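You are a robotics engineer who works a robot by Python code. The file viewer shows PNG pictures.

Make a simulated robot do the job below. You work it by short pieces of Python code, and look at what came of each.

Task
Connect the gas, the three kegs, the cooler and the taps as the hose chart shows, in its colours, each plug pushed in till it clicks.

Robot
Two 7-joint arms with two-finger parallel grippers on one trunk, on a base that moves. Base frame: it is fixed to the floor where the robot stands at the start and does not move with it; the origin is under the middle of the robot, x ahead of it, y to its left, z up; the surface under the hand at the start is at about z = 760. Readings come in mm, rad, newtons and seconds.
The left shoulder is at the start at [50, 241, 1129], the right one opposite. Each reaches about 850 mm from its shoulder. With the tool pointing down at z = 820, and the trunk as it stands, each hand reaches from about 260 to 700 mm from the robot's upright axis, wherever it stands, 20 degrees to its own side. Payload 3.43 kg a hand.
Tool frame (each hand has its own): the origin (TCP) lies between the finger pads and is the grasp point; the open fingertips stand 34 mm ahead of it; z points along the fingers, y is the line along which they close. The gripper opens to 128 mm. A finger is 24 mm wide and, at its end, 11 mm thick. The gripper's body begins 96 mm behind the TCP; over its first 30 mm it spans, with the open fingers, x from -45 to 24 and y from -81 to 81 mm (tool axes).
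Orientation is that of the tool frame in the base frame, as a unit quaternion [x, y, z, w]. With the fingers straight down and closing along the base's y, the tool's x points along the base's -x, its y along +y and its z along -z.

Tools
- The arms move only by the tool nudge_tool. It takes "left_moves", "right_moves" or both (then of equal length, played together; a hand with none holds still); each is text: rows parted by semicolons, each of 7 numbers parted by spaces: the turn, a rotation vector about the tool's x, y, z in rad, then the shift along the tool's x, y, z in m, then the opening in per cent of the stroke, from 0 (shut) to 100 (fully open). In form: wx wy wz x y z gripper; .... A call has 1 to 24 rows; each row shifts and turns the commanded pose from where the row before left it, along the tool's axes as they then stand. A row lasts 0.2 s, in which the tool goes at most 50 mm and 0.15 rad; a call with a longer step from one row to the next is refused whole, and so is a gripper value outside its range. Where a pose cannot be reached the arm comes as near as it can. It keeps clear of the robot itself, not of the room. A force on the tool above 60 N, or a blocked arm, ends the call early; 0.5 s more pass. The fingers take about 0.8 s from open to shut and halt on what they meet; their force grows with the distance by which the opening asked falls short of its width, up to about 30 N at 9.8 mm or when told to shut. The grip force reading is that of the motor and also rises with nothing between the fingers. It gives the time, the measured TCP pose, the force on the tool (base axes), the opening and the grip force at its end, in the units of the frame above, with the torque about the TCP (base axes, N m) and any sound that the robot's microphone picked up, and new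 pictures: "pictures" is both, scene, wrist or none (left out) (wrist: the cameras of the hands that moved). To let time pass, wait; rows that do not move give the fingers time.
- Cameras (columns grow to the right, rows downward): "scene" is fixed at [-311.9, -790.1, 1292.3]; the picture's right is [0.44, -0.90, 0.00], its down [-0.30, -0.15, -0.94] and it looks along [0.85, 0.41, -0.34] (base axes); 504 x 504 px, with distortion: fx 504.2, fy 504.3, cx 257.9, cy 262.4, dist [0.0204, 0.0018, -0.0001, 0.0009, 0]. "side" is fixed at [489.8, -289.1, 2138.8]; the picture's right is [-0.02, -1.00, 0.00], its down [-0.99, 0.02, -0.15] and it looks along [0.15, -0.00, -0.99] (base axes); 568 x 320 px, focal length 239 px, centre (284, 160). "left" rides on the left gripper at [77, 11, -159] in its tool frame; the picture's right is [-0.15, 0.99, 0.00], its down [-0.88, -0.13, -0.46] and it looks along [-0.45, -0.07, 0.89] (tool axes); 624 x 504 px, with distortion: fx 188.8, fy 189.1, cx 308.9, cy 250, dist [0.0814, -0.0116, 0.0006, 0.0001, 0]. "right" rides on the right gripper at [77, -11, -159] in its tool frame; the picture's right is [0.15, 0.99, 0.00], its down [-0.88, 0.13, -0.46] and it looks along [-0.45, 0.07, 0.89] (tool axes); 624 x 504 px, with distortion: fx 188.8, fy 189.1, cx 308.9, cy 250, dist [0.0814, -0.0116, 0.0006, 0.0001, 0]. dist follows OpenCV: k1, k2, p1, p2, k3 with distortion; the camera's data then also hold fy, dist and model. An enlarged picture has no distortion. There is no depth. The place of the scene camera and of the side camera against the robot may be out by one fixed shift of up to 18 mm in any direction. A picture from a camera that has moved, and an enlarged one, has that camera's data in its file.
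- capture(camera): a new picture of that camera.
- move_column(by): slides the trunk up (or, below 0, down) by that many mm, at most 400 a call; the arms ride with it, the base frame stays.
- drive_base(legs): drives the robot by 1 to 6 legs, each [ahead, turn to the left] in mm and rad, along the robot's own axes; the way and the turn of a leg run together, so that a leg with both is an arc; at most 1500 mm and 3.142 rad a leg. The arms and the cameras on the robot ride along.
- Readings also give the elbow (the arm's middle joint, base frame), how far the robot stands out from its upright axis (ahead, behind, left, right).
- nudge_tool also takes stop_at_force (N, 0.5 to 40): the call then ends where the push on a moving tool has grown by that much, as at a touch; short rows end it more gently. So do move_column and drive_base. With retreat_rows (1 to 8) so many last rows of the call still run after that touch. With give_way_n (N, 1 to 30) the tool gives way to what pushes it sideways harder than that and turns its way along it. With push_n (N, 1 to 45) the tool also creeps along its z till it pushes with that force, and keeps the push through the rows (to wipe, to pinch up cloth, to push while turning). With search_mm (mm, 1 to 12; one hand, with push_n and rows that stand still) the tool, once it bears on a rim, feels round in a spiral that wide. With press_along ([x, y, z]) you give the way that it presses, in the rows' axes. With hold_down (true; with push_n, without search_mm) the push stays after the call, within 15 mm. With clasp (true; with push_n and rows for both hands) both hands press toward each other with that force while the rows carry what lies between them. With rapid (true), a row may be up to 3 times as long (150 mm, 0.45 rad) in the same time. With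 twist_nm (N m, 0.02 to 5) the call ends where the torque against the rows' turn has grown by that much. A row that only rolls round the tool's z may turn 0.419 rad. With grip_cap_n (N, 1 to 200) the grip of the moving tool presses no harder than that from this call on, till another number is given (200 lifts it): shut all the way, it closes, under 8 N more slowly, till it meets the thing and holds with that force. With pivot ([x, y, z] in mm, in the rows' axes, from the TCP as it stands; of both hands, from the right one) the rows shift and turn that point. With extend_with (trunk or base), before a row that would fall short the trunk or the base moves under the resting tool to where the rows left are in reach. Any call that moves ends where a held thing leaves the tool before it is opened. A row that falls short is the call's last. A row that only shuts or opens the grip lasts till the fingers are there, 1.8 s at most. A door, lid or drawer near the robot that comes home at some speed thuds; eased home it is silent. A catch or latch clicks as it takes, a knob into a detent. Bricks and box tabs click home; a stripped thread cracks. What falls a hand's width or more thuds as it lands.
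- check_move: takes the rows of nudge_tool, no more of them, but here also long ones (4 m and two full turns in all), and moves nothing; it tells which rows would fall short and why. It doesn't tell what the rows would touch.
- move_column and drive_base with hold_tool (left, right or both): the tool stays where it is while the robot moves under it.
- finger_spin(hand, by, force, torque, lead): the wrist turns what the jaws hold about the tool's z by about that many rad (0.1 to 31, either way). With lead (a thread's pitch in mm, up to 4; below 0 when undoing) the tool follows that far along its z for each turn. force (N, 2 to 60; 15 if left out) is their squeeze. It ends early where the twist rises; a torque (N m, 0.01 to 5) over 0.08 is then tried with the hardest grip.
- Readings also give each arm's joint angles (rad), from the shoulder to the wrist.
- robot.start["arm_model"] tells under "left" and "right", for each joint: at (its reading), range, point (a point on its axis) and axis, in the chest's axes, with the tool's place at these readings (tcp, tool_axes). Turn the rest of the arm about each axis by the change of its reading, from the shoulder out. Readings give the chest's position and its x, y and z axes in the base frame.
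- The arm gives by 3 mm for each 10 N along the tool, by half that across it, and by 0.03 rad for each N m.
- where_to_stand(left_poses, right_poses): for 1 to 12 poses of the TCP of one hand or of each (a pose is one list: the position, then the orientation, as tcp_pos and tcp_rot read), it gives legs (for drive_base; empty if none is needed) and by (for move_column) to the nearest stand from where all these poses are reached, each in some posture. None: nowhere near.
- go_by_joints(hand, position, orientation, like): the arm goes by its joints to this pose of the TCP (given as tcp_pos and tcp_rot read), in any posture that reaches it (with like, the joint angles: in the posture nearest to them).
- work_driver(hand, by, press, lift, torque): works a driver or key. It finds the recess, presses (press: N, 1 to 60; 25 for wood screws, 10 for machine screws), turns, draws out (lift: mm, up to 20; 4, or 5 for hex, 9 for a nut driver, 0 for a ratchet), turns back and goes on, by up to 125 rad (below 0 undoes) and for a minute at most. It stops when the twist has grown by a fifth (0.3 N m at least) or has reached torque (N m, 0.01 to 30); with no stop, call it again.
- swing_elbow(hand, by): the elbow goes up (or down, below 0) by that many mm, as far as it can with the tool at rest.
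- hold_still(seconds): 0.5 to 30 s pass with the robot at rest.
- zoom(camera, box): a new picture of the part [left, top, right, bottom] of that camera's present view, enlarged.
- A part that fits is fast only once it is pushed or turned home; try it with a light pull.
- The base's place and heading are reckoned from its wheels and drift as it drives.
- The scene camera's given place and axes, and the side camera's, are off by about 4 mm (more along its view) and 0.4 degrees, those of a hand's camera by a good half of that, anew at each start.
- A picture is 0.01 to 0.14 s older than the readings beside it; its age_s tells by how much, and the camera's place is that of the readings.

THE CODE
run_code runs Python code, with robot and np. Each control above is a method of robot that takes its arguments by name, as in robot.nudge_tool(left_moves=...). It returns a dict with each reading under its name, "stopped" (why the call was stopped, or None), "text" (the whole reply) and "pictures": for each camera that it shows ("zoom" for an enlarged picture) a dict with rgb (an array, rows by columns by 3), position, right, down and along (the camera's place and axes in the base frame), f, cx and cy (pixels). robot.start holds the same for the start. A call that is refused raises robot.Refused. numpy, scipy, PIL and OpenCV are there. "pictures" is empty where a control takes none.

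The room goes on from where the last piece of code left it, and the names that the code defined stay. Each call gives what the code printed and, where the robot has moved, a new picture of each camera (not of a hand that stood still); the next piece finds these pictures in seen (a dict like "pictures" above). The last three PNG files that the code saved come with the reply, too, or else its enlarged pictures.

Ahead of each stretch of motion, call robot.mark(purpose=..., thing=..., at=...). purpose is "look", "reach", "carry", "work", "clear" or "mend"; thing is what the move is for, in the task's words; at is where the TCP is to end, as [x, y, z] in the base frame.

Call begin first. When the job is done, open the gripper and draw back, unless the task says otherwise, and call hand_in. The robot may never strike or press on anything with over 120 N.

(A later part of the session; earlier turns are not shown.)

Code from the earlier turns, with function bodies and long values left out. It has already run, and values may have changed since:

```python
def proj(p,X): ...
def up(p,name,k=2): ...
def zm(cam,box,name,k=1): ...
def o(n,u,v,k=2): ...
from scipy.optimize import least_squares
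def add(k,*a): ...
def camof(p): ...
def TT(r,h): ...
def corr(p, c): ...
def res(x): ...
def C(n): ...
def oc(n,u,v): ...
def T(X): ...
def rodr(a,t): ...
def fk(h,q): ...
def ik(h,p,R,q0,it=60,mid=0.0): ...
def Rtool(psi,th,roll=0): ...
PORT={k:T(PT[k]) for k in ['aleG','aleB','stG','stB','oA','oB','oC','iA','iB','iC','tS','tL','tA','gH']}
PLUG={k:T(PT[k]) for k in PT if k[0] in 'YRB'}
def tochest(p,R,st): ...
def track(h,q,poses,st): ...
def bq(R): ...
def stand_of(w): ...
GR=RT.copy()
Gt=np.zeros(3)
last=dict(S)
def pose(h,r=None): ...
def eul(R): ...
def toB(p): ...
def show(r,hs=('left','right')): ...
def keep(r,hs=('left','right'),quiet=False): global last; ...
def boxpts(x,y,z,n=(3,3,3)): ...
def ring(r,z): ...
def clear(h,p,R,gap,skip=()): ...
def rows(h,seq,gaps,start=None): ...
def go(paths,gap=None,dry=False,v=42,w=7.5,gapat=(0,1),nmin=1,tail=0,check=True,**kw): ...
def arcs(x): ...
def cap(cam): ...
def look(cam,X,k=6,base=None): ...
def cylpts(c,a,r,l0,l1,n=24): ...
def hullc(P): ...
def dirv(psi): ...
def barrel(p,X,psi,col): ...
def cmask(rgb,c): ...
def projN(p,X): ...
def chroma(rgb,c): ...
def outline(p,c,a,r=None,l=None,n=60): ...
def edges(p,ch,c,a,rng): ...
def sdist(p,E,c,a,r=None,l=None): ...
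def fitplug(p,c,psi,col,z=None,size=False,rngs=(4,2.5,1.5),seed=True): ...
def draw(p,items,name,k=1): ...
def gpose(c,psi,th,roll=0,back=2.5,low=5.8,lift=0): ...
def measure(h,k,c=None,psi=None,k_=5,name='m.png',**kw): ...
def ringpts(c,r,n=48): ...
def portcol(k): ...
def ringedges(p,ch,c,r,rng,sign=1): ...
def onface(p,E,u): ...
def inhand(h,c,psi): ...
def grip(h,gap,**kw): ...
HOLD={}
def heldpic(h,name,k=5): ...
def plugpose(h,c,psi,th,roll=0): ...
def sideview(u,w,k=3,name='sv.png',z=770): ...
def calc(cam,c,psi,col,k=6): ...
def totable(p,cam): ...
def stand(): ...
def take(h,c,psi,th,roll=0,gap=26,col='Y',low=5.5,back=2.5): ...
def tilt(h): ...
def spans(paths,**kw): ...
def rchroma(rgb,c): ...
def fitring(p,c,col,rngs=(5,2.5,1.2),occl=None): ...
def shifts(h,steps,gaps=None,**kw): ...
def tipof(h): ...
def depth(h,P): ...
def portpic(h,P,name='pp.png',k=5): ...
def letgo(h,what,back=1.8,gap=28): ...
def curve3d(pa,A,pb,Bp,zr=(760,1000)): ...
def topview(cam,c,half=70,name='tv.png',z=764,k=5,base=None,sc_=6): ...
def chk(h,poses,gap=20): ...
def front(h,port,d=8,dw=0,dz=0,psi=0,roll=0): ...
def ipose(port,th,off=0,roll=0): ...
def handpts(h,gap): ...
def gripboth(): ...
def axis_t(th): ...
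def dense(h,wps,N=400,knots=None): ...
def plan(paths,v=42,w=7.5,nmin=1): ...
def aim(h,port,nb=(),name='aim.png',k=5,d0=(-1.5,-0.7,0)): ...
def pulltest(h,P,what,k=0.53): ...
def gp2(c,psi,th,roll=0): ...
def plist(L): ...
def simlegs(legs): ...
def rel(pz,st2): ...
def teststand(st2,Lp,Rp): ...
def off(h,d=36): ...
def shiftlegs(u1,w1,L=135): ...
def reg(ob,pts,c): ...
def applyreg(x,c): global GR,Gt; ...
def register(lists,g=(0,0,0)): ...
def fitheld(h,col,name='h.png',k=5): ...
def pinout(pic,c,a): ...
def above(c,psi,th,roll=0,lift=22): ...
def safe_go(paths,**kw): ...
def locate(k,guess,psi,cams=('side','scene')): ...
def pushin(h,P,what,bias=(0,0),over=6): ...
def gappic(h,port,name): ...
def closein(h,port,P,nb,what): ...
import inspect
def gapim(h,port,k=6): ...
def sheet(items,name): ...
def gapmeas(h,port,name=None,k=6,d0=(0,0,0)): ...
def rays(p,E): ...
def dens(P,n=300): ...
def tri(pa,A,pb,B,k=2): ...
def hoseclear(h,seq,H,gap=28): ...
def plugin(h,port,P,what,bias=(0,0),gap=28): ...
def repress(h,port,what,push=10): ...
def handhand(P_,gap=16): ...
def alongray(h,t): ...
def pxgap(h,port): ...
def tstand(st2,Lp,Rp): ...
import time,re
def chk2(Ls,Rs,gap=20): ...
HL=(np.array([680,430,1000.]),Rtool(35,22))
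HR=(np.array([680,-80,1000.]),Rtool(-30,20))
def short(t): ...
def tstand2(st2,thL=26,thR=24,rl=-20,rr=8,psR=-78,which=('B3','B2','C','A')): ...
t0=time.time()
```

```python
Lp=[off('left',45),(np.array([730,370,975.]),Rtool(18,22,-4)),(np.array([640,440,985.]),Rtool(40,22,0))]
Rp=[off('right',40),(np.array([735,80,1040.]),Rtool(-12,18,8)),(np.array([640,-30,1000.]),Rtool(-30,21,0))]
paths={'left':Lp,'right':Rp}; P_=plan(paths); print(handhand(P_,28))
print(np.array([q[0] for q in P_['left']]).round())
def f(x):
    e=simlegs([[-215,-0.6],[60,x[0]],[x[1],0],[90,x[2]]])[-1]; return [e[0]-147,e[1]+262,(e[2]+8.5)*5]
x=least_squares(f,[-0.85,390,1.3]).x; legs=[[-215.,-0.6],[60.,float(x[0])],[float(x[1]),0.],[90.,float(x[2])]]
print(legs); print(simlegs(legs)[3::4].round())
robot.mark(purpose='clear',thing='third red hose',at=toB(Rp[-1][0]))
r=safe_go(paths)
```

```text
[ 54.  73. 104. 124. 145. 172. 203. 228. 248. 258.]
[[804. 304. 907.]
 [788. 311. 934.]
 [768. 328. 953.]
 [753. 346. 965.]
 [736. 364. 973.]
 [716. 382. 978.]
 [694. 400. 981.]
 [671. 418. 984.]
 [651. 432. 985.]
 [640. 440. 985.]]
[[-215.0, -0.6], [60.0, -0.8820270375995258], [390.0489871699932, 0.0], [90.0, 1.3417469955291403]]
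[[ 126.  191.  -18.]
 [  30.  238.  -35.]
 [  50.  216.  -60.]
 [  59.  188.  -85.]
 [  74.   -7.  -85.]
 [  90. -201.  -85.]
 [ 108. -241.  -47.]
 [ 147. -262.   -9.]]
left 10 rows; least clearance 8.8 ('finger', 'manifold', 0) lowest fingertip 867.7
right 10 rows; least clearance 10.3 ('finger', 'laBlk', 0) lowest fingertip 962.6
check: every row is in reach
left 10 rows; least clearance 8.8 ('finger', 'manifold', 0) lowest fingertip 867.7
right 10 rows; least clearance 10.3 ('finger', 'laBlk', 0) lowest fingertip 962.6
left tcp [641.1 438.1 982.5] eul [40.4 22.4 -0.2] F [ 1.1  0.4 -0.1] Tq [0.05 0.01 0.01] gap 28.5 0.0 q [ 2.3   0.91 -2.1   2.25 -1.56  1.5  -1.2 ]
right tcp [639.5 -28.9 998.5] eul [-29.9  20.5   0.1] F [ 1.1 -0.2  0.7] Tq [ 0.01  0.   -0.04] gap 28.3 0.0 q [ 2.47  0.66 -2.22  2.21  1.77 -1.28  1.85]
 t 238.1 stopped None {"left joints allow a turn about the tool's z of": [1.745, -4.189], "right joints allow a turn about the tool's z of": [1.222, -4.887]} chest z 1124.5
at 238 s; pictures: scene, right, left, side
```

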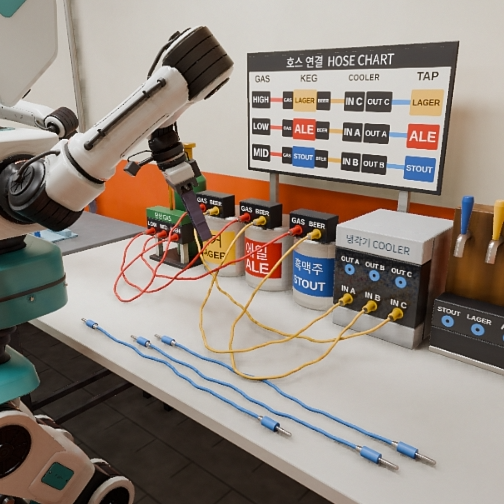

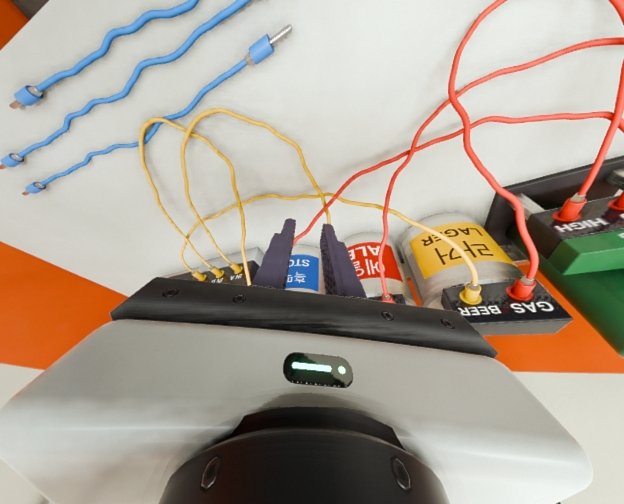

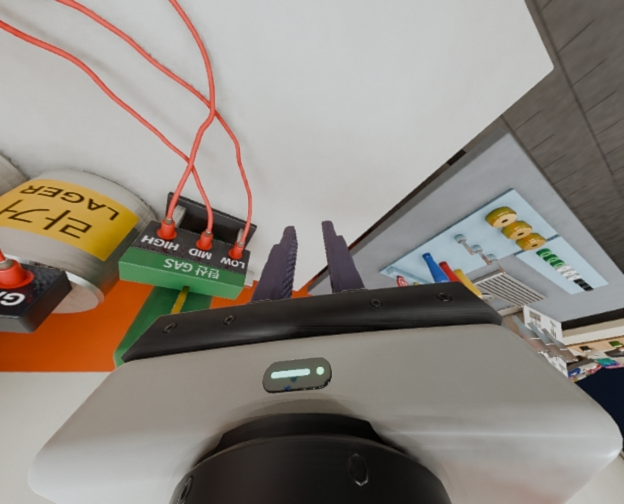

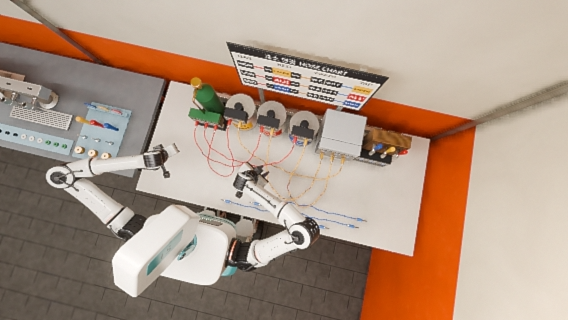

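```python
s0=stand(); tr=simlegs(legs)
def carry(pt):
    d=np.array(pt[:2])-s0[:2]; out=[]
    for u,w,hd in tr:
        a=np.radians(hd-s0[2]); out.append([u+np.cos(a)*d[0]-np.sin(a)*d[1],w+np.sin(a)*d[0]+np.cos(a)*d[1]])
    return np.array(out)
pts={h+' elbow':GR.T@(np.array(last[h+'_elbow'])-Gt) for h in('left','right')}; pts.update({h+' tcp':pose(h)[0] for h in('left','right')})
okk=True
for k,pt in pts.items():
    c_=carry(pt); print(k,pt.round(),'u',c_[:,0].min().round(),c_[:,0].max().round(),'w',c_[:,1].min().round(),c_[:,1].max().round()); okk&=c_[:,0].max()<740
print(last['stands out'])
if okk:
    robot.mark(purpose='reach',thing='blue hoses, cooler and taps (drive along the table)',at=toB(np.r_[carry(pts['right tcp'])[-1],1000]))
    r=keep(robot.drive_base(legs=legs)); print(stand())
    for h in('left','right'): up(cap(h),h+'_v.png',1)
```

```text
left elbow [ 441.  649. 1253.] u 421.0 613.0 w -368.0 631.0
right elbow [ 449. -245. 1320.] u -342.0 386.0 w -727.0 -62.0
left tcp [641. 438. 983.] u 355.0 632.0 w -585.0 405.0
right tcp [639. -29. 999.] u -110.0 593.0 w -683.0 -60.0
[441.0, 280.0, 543.0, 490.0]
left tcp [598.8 -27.3 983.5] eul [35.3 22.2  0. ] F [ 1.1  0.2 -0.5] Tq [-0.03 -0.01  0.  ] gap 28.5 0.0 q [ 2.29  0.9  -2.09  2.25 -1.56  1.51 -1.2 ]
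right tcp [ 555.1 -492.   999.3] eul [-34.8  20.9   0. ] F [ 0.4 -0.7  0.4] Tq [ 0.02  0.   -0.01] gap 28.3 0.1 q [ 2.47  0.66 -2.22  2.21  1.76 -1.28  1.85]
 t 247.9 stopped None {} chest z 1125.2
(np.float64(169.84320060462656), np.float64(-255.1868512139736), np.float64(-5.239603389291141), np.float64(-3.3654251278687752))
at 248 s; pictures: scene, right, left, side, left_v.png, right_v.png
```

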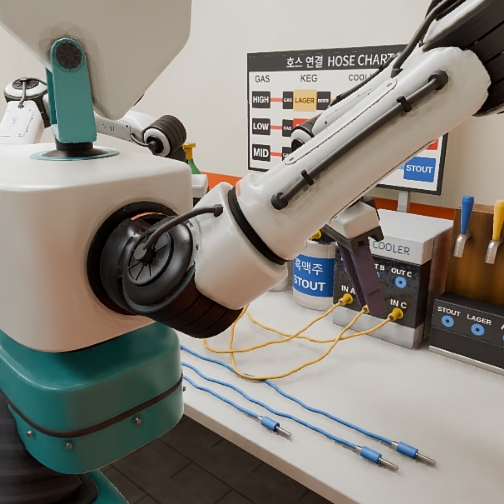

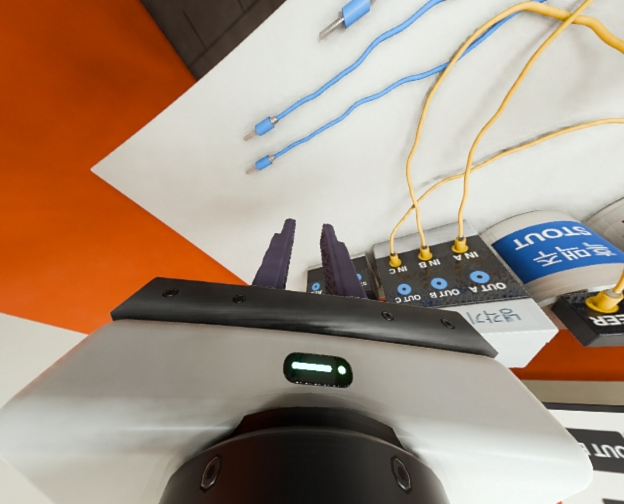

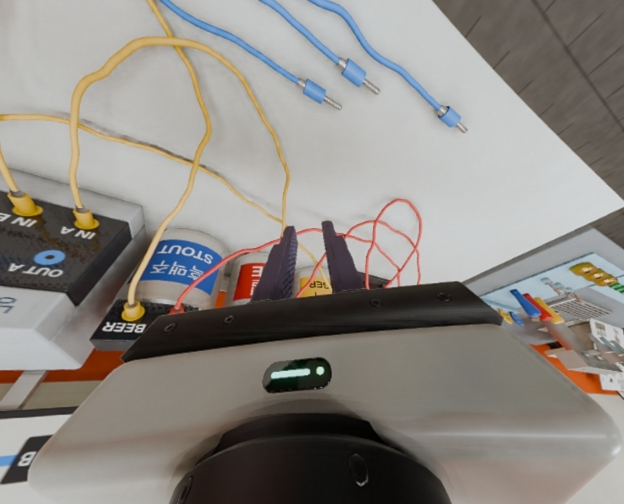

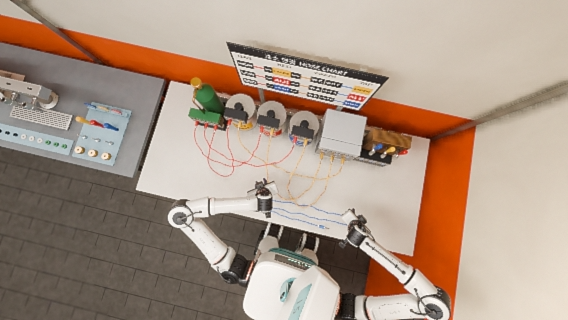

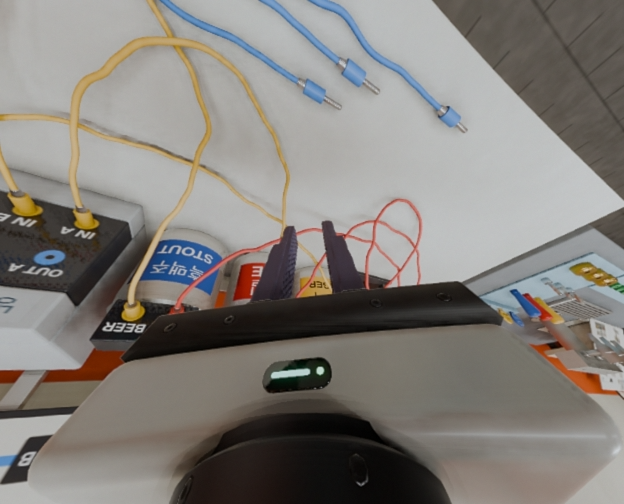

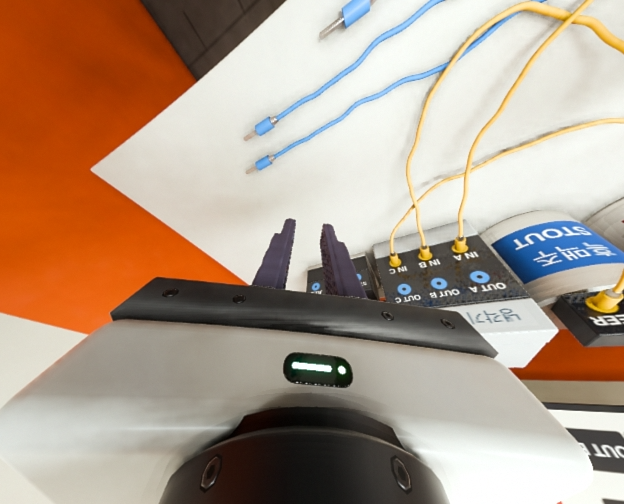

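```python
for cam,ks in {'left':['B1L','B2L','B3L','oA'],'right':['B1R','B2R','oA','oB','oC']}.items():
    b=cap(cam)
    for k in ks: print(cam,k,proj(b,{**PLUG,**PORT}[k]).round())
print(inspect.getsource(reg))
x,c=register({'left':['B1L','B2L','B3L','oA'],'right':['B1R','B2R','oA','oB','oC']})
print(x)
```

```text
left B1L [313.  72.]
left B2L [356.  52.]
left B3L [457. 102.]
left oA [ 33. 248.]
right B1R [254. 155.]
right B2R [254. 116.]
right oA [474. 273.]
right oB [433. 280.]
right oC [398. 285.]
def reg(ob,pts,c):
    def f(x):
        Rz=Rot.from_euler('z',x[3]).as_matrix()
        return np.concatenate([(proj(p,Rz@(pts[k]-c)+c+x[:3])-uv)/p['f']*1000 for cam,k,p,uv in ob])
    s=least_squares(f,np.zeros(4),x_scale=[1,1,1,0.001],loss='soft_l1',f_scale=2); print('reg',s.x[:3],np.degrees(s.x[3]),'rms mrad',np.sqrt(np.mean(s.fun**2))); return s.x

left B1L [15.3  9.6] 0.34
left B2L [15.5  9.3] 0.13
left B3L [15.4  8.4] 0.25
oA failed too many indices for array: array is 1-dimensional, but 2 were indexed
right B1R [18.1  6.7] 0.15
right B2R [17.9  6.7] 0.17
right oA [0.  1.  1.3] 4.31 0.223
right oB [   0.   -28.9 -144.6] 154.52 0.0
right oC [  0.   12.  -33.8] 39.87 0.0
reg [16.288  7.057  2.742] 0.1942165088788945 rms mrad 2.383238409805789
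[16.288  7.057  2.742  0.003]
at 248 s; pictures: 1090_zoom.png, 1091_zoom.png, 1092_zoom.png
```

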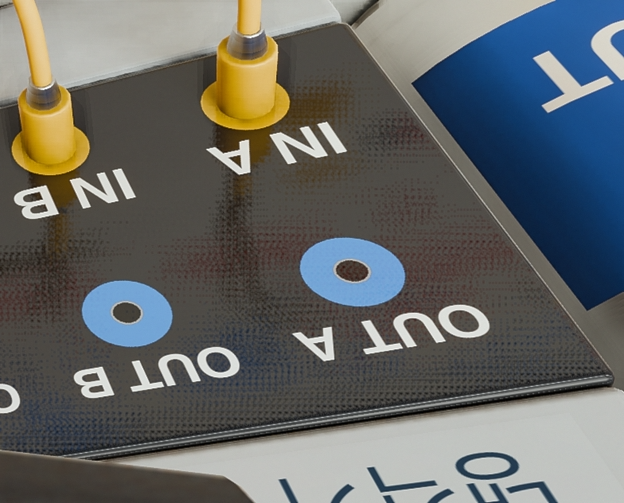

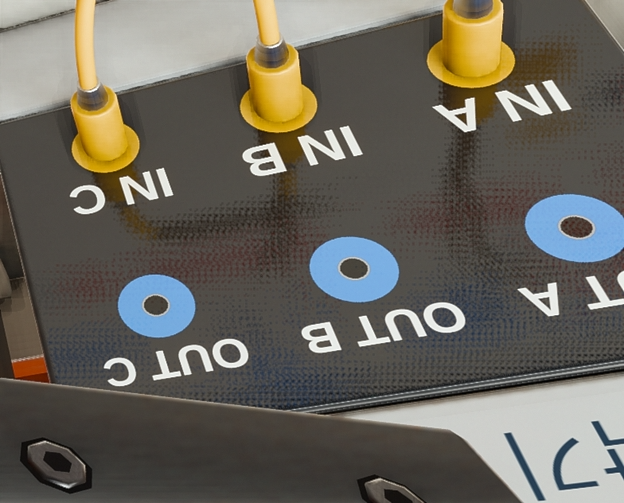

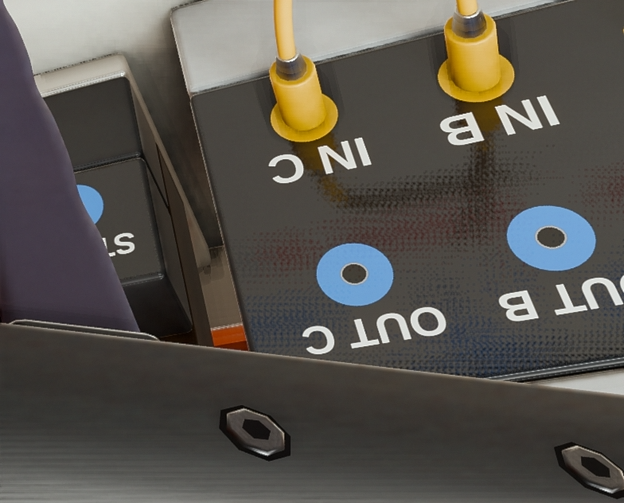

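```python
x,c=register({'left':['B1L','B2L','B3L','oA'],'right':['B1R','B2R','oA','oB','oC']},g=(16.5,8,0))
print(x)
```

```text
left B1L [15.3  9.6] 0.28
left B2L [15.5  9.3] 0.13
left B3L [15.4  8.4] 0.25
left oA [16.5 10.3 -0.1] 12.13 0.026
right B1R [18.1  6.7] 0.13
right B2R [17.9  6.7] 0.19
right oA [16.5  8.4  0.2] 12.13 0.027
right oB [16.5  8.4  0.4] 12.12 0.027
right oC [16.5  8.6  0.7] 12.07 0.028
reg [16.791  6.896  0.09 ] 0.2000278911219319 rms mrad 2.8008199909171956
[16.791  6.896  0.09   0.003]
at 248 s; pictures: 1101_zoom.png, 1102_zoom.png, 1103_zoom.png
```

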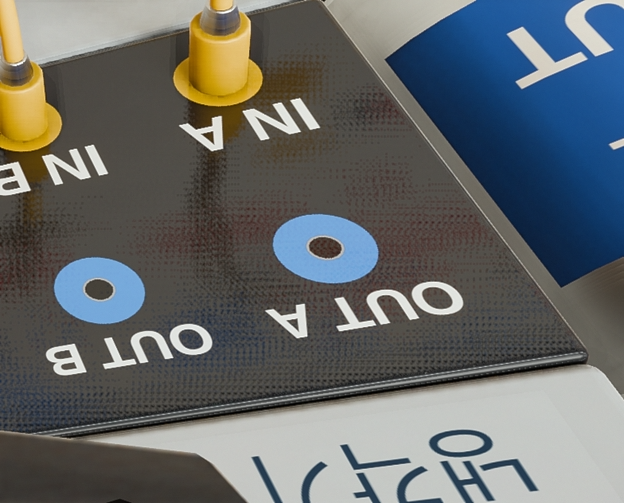

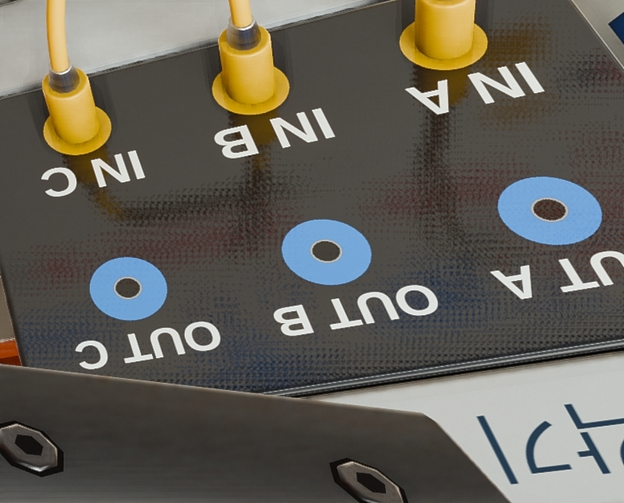

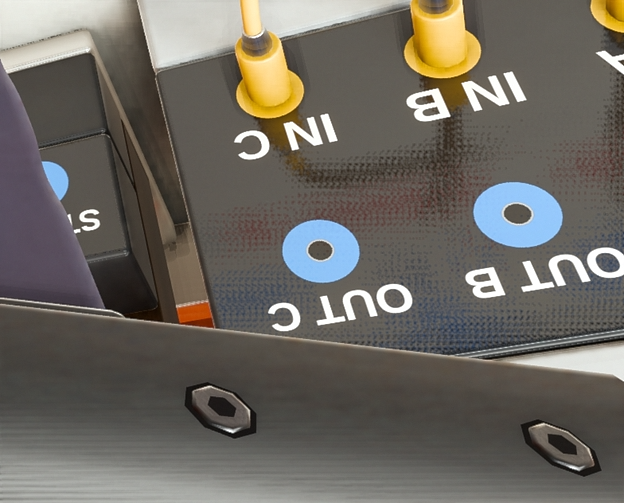

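```python
applyreg(x,c); print(stand())
for k in ['B1R','B2R','B3R']:
    pp=look('scene',PLUG[k],6); print(k,PLUG[k].round(1),fitplug(pp,PLUG[k],-90,'B')[0].round(1))
for thL,thR,psR in ((22,21,-76),(22,20,-72),(20,20,-70),(20,18,-70),(22,20,-68)):
    a,b=gpose(PLUG['B3L'],88,thL),gpose(PLUG['B3R'],psR,thR)
    print(thL,thR,psR,short(chk2([(a[0]+[0,0,40],a[1]),a],[(b[0]+[0,0,40],b[1]),b])))
for nm,a,b in (('B',ipose('oB',22,-9,-18),ipose('tS',20,-9,10)),('C',ipose('oC',22,-9,-20),ipose('tL',22,-9,8)),('C28',ipose('oC',26,-9,-28),ipose('tL',22,-9,8)),('A',ipose('oA',22,-9,0),ipose('tA',22,-9,0))):
    print(nm,short(chk2([a],[b])))
for k in ('B2','B1'):
    for psR in (-88,-82,-76):
        a,b=gpose(PLUG[k+'L'],90,22),gpose(PLUG[k+'R'],psR,22); print(k,psR,short(chk2([(a[0]+[0,0,40],a[1]),a],[(b[0]+[0,0,40],b[1]),b])))
```

```text
(np.float64(153.02846236288295), np.float64(-262.0246655062432), np.float64(-5.439631280413073), np.float64(-3.455289387626408))
B1R [ 519.5 -596.   767.5] [ 519.8 -595.7  -88.7]
B2R [ 474.8 -559.5  767.5] [ 475.3 -559.1  -89.6]
B3R [ 434.1 -399.7  767.5] [ 434.7 -399.3  -92.1]
22 21 -76 r:the arm would meet the robot's bod 10.0
22 20 -72 r:the arm would meet the robot's bod 4.0
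20 20 -70 r:the arm would meet the robot's bod 4.0
20 18 -70 ok
22 20 -68 ok
B ok
C ok
C28 ok
A ok
B2 -88 ok
B2 -82 ok
B2 -76 ok
B1 -88 ok
B1 -82 ok
B1 -76 ok
at 248 s; pictures: scene, side, 1105_zoom.png, 1107_zoom.png, 1109_zoom.png
```

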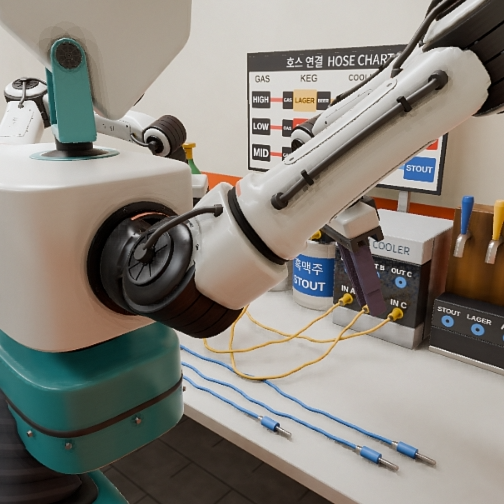

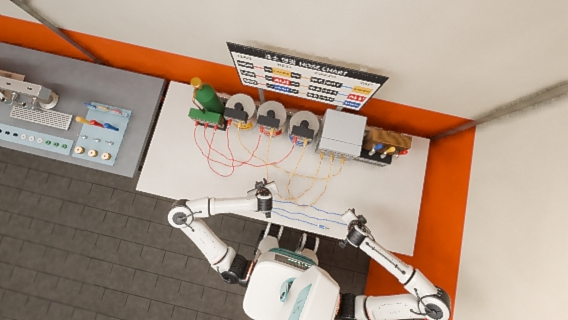

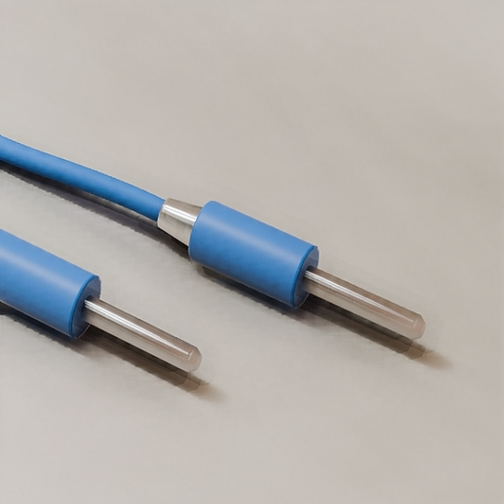

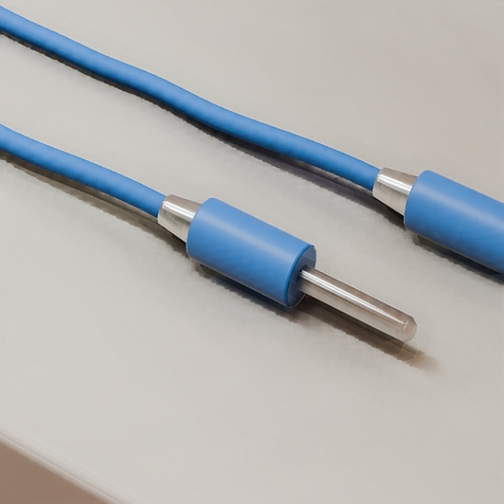

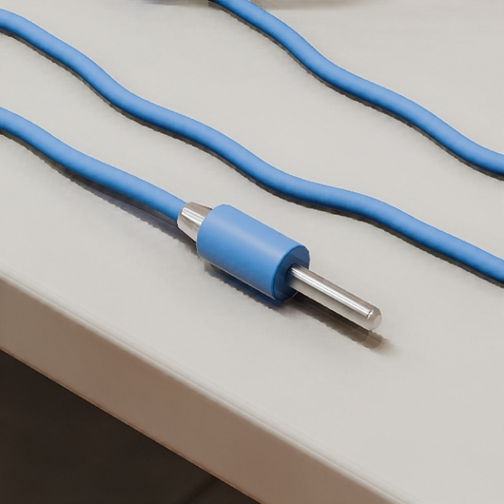

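```python
for dz in (0,-50,50):
  for thR,psR in ((20,-80),(20,-74),(20,-71),(19,-73)):
    a,b=gpose(PLUG['B3L'],88,22),gpose(PLUG['B3R'],psR,thR); D=np.array([0,0,dz])
    t=chk2([(a[0]+[0,0,40]+D,a[1]),(a[0]+D,a[1])],[(b[0]+[0,0,40]+D,b[1]),(b[0]+D,b[1])],gap=34)
    print(dz,thR,psR,short(t))
print(t)
```

```text
0 20 -80 r:the arm would meet the robot's bod 8.0
0 20 -74 r:the arm would meet the robot's bod 6.0
0 20 -71 r:the arm would meet the robot's bod 4.0
0 19 -73 r:the arm would meet the robot's bod 40.0
-50 20 -80 r:joint 6, 7 at its end (1 is at the 24.0
-50 20 -74 ok
-50 20 -71 ok
-50 19 -73 ok
50 20 -80 ok
50 20 -74 ok
50 20 -71 ok
50 19 -73 ok
every row is in reach
at 248 s; pictures: scene, side
```

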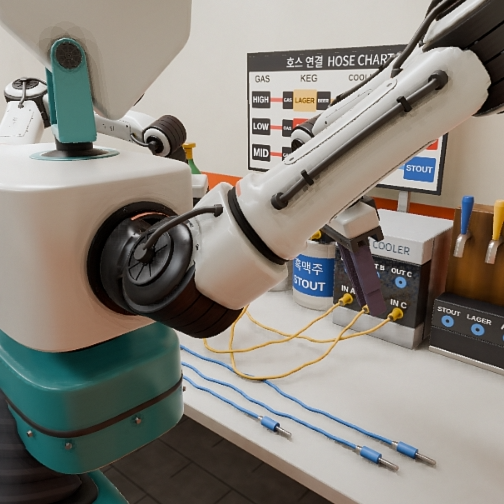

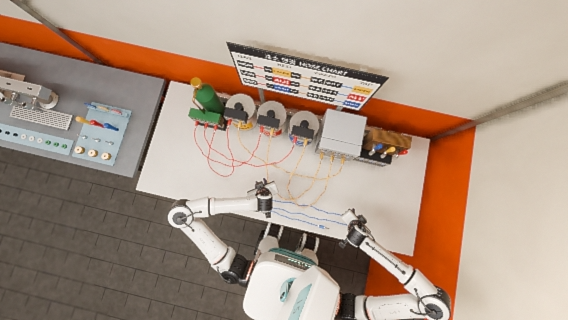

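```python
def sh(pz,dz): return (pz[0]+[0,0,dz],pz[1])
for dz in (50,70,90):
    out=[]
    for thR,psR in ((21,-88),(21,-84),(21,-80),(21,-76)):
        a,b=gpose(PLUG['B3L'],88,22),gpose(PLUG['B3R'],psR,thR)
        paths={'left':[sh(a,dz+24),sh(a,dz)],'right':[sh(b,dz+24),sh(b,dz)]}; P_=plan(paths,v=48)
        out.append('%d '%psR+short(chk2(P_['left'],P_['right'],gap=30)))
    for nm,a,b in (('B',ipose('oB',22,-9,-18),ipose('tS',21,-9,10)),('C',ipose('oC',22,-9,-20),ipose('tL',22,-9,8)),('A',ipose('oA',22,-9,0),ipose('tA',22,-9,0)),
                   ('B2',gpose(PLUG['B2L'],90,22),gpose(PLUG['B2R'],-88,22)),('B1',gpose(PLUG['B1L'],90,22),gpose(PLUG['B1R'],-88,22))):
        out.append(nm+' '+short(chk2([sh(a,dz)],[sh(b,dz)])))
    print(dz,out)
```

```text
50 ["-88 r:the arm would meet the robot's bod 10.0", "-84 r:the arm would meet the robot's bod 7.0", "-80 r:the arm would meet the robot's bod 5.0", '-76 ok', 'B ok', 'C ok', 'A ok', 'B2 ok', 'B1 ok']
70 ['-88 ok', '-84 ok', '-80 ok', '-76 ok', 'B ok', 'C ok', 'A ok', 'B2 ok', 'B1 ok']
90 ['-88 ok', '-84 ok', '-80 ok', '-76 ok', 'B ok', 'C ok', 'A ok', 'B2 ok', 'B1 ok']
at 248 s; pictures: scene, side
```

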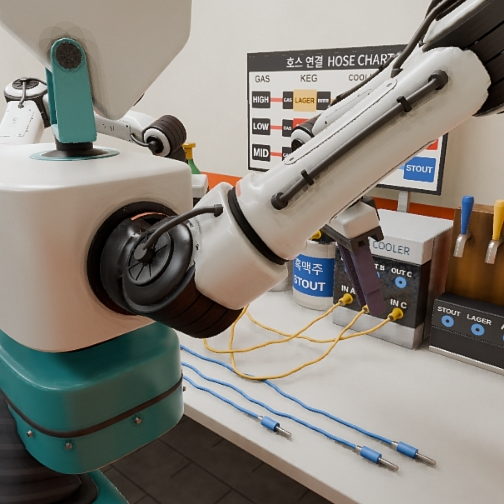

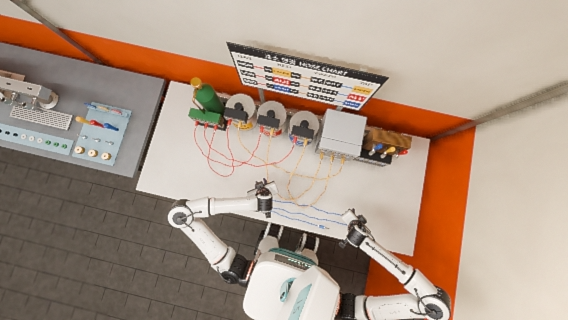

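```python
gR=gpose(PLUG['B3R'],-86,22)
robot.mark(purpose='reach',thing='first blue hose, both plugs',at=toB(gR[0]))
r=keep(robot.move_column(by=-80)); print(stand())
paths={'left':[above(PLUG['B3L'],88,22,lift=24)],'right':[above(PLUG['B3R'],-86,22,lift=24)]}
print(np.array([q[0] for q in plan(paths)['left']]).round())
r=safe_go(paths,gap={'left':26,'right':28})
if r is not None and not r['stopped']:
    cL,psiL=measure('left','B3L',psi=88,name='mL.png'); cR,psiR=measure('right','B3R',psi=-92,name='mR.png')
```

```text
left tcp [583.3 -35.1 904.2] eul [35.3 22.5  0.1] F [ 0.2 -0.5  0.1] Tq [-0.01 -0.04  0.  ] gap 28.5 0.0 q [ 2.29  0.9  -2.09  2.25 -1.56  1.51 -1.2 ]
right tcp [ 537.5 -499.8  920.4] eul [-35.   20.9   0. ] F [ 0.   0.  -0.5] Tq [ 0.02  0.01 -0.01] gap 28.3 0.2 q [ 2.48  0.66 -2.21  2.21  1.77 -1.28  1.85]
 t 249.5 stopped None {} chest z 1046.7
(np.float64(152.74273209404805), np.float64(-261.68063322073573), np.float64(-5.421511856482457), np.float64(-81.95528938762641))
[[575. -25. 899.]
 [560.  -7. 890.]
 [543.  15. 879.]
 [525.  37. 868.]
 [507.  58. 857.]
 [490.  80. 847.]
 [472. 102. 836.]
 [457. 120. 826.]
 [449. 130. 822.]]
left 9 rows; least clearance 141.6 ('body', 'table', 8) lowest fingertip 785.5
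right 9 rows; least clearance 141.6 ('body', 'table', 8) lowest fingertip 785.5
check: every row is in reach
left 9 rows; least clearance 141.6 ('body', 'table', 8) lowest fingertip 785.5
right 9 rows; least clearance 141.6 ('body', 'table', 8) lowest fingertip 785.5
left tcp [448.9 129.6 821.5] eul [87.8 21.8  0.2] F [ 0.4  0.1 -0.4] Tq [-0.03  0.02 -0.05] gap 26.7 0.0 q [ 2.3   1.62 -2.3   2.5  -1.83  1.9  -0.66]
right tcp [ 434.6 -385.2  818.7] eul [-86.   22.   -0.3] F [-0.2 -0.   0.2] Tq [ 0.03  0.06 -0.02] gap 28.3 0.0 q [ 2.44 -0.09 -2.26  2.15  2.19 -1.01  3.  ]
 t 251.8 stopped None {"left joints allow a turn about the tool's z of": [2.269, -3.665], "right joints allow a turn about the tool's z of": [0.175, -6.283]} chest z 1046.6
B3L left [449.3 144.7 767.5] psi 88.6 vs [-0.5  0.1  0. ] 52 0.55
B3R right [ 432.9 -398.3  767.5] psi -91.8 vs [-1.3  1.4  0. ] 51 0.56
at 252 s; pictures: scene, right, left, side, mL.png, mR.png
```

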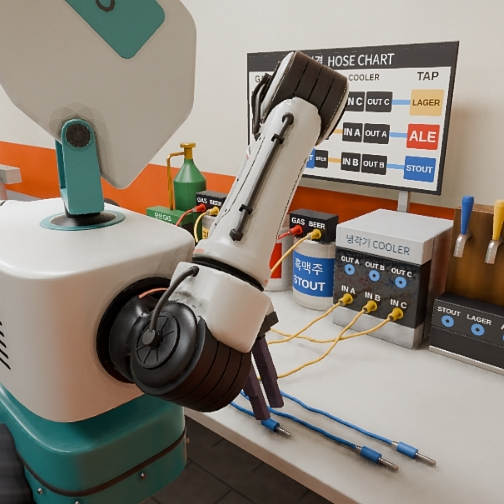

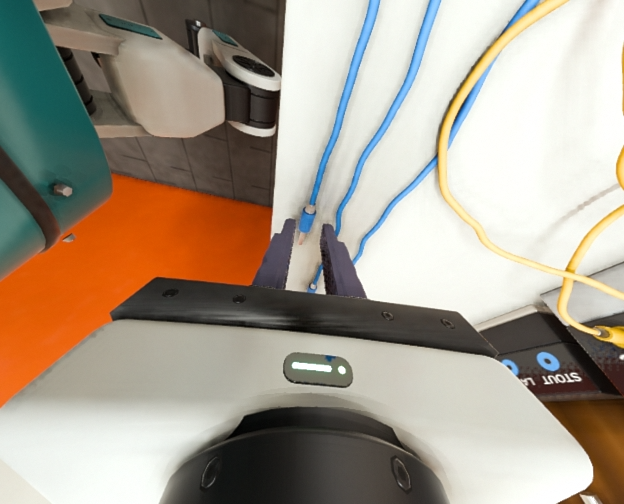

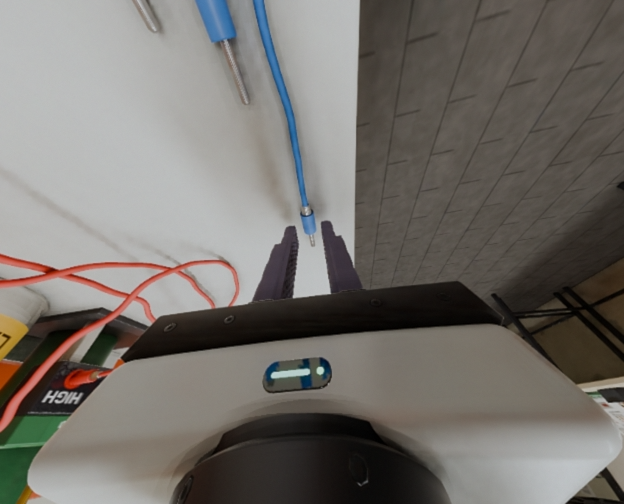

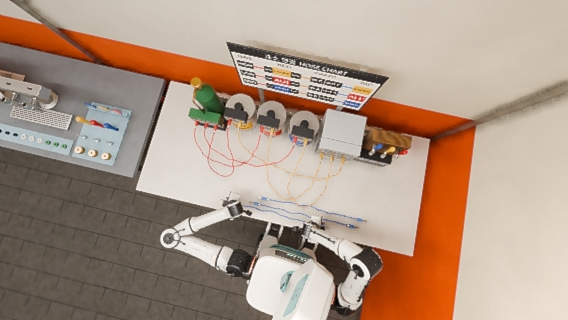

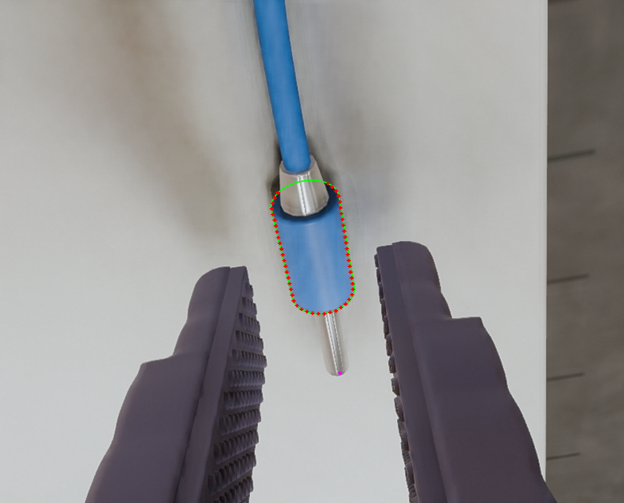

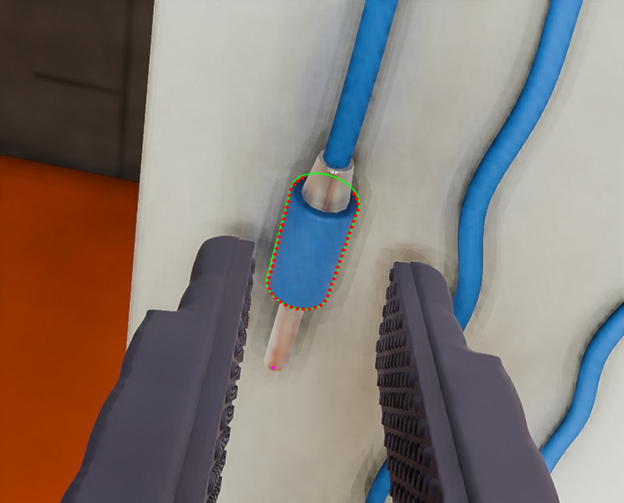

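```python
def takeboth(cL,psL,thL,cR,psR,thR,low=5.5):
    G={'left':gpose(cL,psL,thL,low=low),'right':gpose(cR,psR,thR,low=low)}; C={'left':(cL,psL),'right':(cR,psR)}
    paths={h:[(g[0]+[0,0,0.55*(pose(h)[0][2]-g[0][2])],g[1]),g] for h,g in G.items()}
    r=go(paths,dry=True,v=12,tail=1)
    if not r['text'].startswith('every'): return False
    r=go(paths,v=12,check=False,tail=1)
    for h,g in G.items():
        m=pose(h)[0]-g[0]; print(h,'miss',m.round(1))
        if r['stopped'] or np.linalg.norm(r[h+'_ft_force'])>4 or np.linalg.norm(m)>4: print('NOT gripping'); return False
    gripboth()
    for h,g in G.items():
        c,ps=C[h]; ic=g[1].T@(np.array(c)-g[0]); ic[1]=0; ia=g[1].T@dirv(ps); ia[1]=0; HOLD[h]=(ic,ia/np.linalg.norm(ia)); fitheld(h,'B','h_'+h+'.png')
    return True
ok=takeboth(cL,psiL,22,np.array([433.3,-399.0,767.5]),-85,22)
```

```text
left 5 rows; least clearance 117.9 ('body', 'table', 3) lowest fingertip 761.8
right 5 rows; least clearance 117.9 ('body', 'table', 3) lowest fingertip 761.8
check: every row is in reach
left 5 rows; least clearance 117.9 ('body', 'table', 3) lowest fingertip 761.8
right 5 rows; least clearance 117.9 ('body', 'table', 3) lowest fingertip 761.8
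left tcp [450.5 129.7 796. ] eul [88.7 22.1  0.1] F [ 0.5 -0.7  0.1] Tq [-0.01 -0.02  0.  ] gap 26.7 0.2 q [ 2.22  1.6  -2.36  2.49 -1.91  1.82 -0.62]
right tcp [ 432.7 -383.9  798.4] eul [-85.2  22.    0.4] F [ 0.5 -0.1 -0.5] Tq [-0.01 -0.   -0.01] gap 28.3 0.0 q [ 2.45 -0.17 -2.31  2.16  2.18 -0.92  3.02]
 t 252.8 stopped None {"left joints allow a turn about the tool's z of": [2.269, -3.491], "right joints allow a turn about the tool's z of": [0.0, -6.283]} chest z 1046.8
left miss [ 1.6 -0.2 -1.8]
right miss [0.7 0.4 0.6]
left tcp [450.3 129.8 795.9] eul [88.7 22.1  0.1] F [1.2 0.2 0.3] Tq [-0.01  0.04  0.02] gap 14.4 29.9 q [ 2.22  1.6  -2.36  2.49 -1.91  1.82 -0.62]
right tcp [ 432.7 -383.7  798.5] eul [-85.1  22.    0.4] F [ 0.5 -0.4 -0.2] Tq [-0.01 -0.02  0.03] gap 14.2 30.5 q [ 2.46 -0.18 -2.31  2.16  2.19 -0.91  3.02]
 t 253.6 stopped None {'left_mean force': [0.24, 0.08, -0.05], 'right_mean force': [-0.09, 0.03, -0.02], "left joints allow a turn about the tool's z of": [2.269, -3.491], "right joints allow a turn about the tool's z of": [0.0, -6.283]} chest z 1046.6
left in hand [-4.1   0.   34.37] shift [1.92] 8 finger to face 6.8
right in hand [-1.67  0.   33.39] shift [-0.7] 8 finger to face 4.2
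at 254 s; pictures: scene, right, left, side, h_left.png, h_right.png
```

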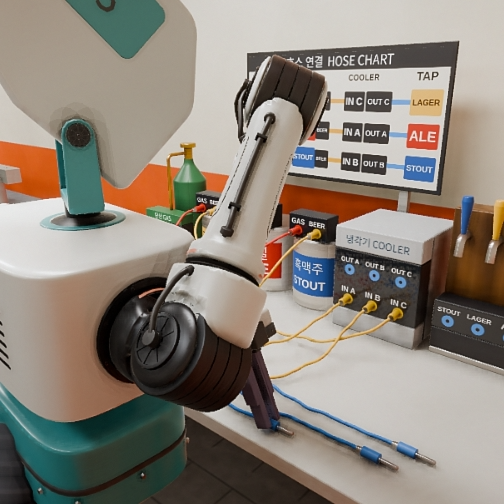

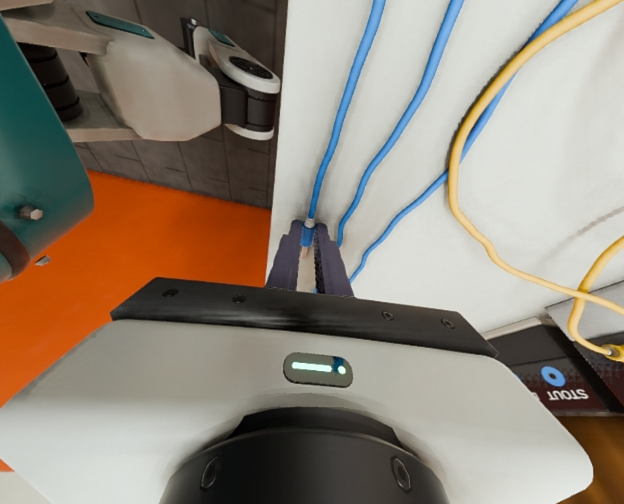

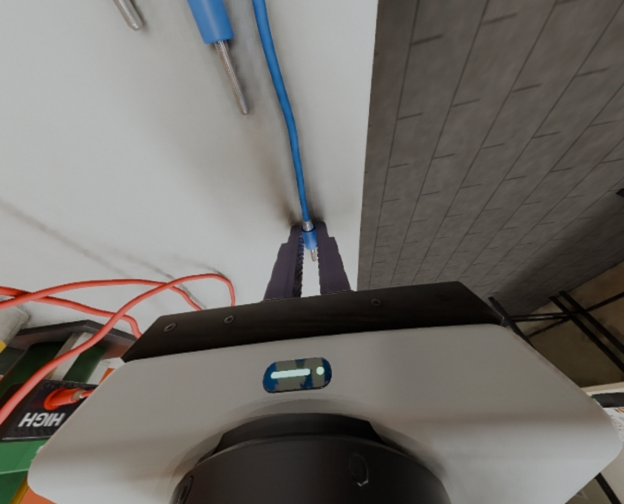

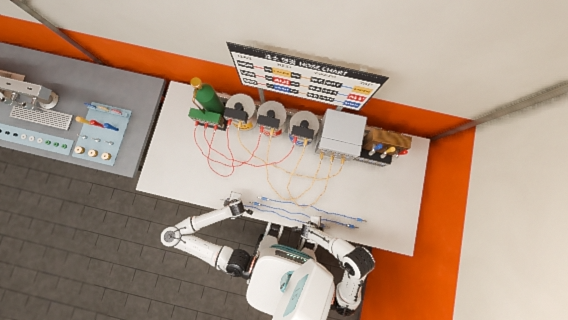

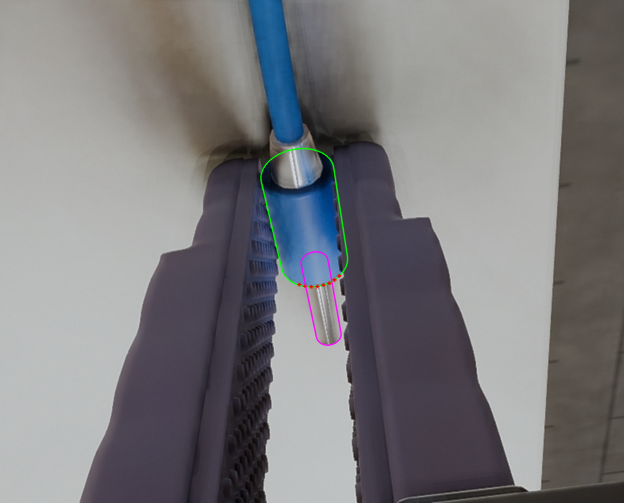

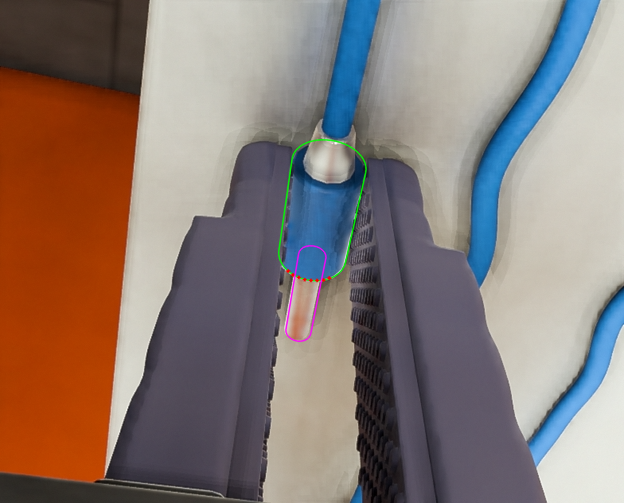

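```python
Lp=[plugpose('left',(475,70,880),80,22),plugpose('left',(600,-195,968),42,22,-8),plugpose('left',(725,-352,928),7,22,-16),front('left','oB',9,roll=-18)]
Rp=[plugpose('right',(465,-435,875),-74,22),plugpose('right',(600,-545,925),-38,22,4),plugpose('right',(745,-530,862),-6,22,9),front('right','tS',9,roll=10)]
paths={'left':Lp,'right':Rp}; spans(paths,v=38); P_=plan(paths,v=38); print(handhand(P_))
robot.mark(purpose='carry',thing='first blue hose to OUT B and tap STOUT',at=toB(Rp[-1][0]))
r=safe_go(paths,v=38)
if r is not None and not r['stopped']:
    PLa=aim('left','oB',['oA','oC'],'a_left.png',d0=(0,0,0))
    PRa=aim('right','tS',['tL','tA'],'a_right.png',d0=(0,0,0))
```

```text
span [541. 535. 525. 513. 498. 484. 470. 455. 438. 420. 398. 371. 338. 303. 270. 238. 210. 189. 175. 170.]
[171. 165. 157. 149. 139. 132. 129. 127. 127. 129. 132. 133. 133. 132. 113. 100.  92.  91.  92.  94.]
left 20 rows; least clearance 45.8 ('finger', 'cooler', 19) lowest fingertip 775.2
right 20 rows; least clearance 43.2 ('finger', 'tapbox', 19) lowest fingertip 777.5
check: every row is in reach
left 20 rows; least clearance 45.8 ('finger', 'cooler', 19) lowest fingertip 775.2
right 20 rows; least clearance 43.2 ('finger', 'tapbox', 19) lowest fingertip 777.5
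left tcp [ 751.3 -358.3  933.9] eul [ -0.1  22.1 -18. ] F [-0.8  1.2 -0.4] Tq [ 0.   -0.02 -0.01] gap 14.4 30.1 q [ 1.85  0.16 -1.69  1.24 -1.54  1.17 -1.87]
right tcp [ 774.5 -529.4  869. ] eul [ 0.1 21.8  9.9] F [-0.3  0.3 -0.2] Tq [-0.01 -0.03 -0.03] gap 14.2 29.6 q [ 1.91  0.61 -2.02  1.3   1.86 -1.    0.55]
 t 258.2 stopped None {"left joints allow a turn about the tool's z of": [1.047, -4.887], "right joints allow a turn about the tool's z of": [2.618, -3.491]} chest z 1044.8
  oB by size [-0.59  0.24  0.74] 41 0.026
  oA by size [ 0.34 -0.48  0.41] 72 0.001
  oC by size [-0.2   0.68  0.55] 40 0.018
left oB offset [ 1.5  -0.47 -0.54] [0.026 0.003 0.001] | tip-port [-11.     1.65   1.79] axis [ 1.    -0.001  0.001]
  tS by size [ 1.76  0.21 -0.7 ] 36 0.038
  tL by size [ 1.72  0.13 -0.58] 72 0.037
  tA by size [ 2.03  0.18 -0.75] 72 0.037
right tS offset [ 1.73  0.15 -0.67] [0.004 0.001 0.003] | tip-port [-10.26   1.16   0.76] axis [ 1.     0.003 -0.003]
at 259 s; pictures: scene, right, left, side, a_left.png, a_right.png
```

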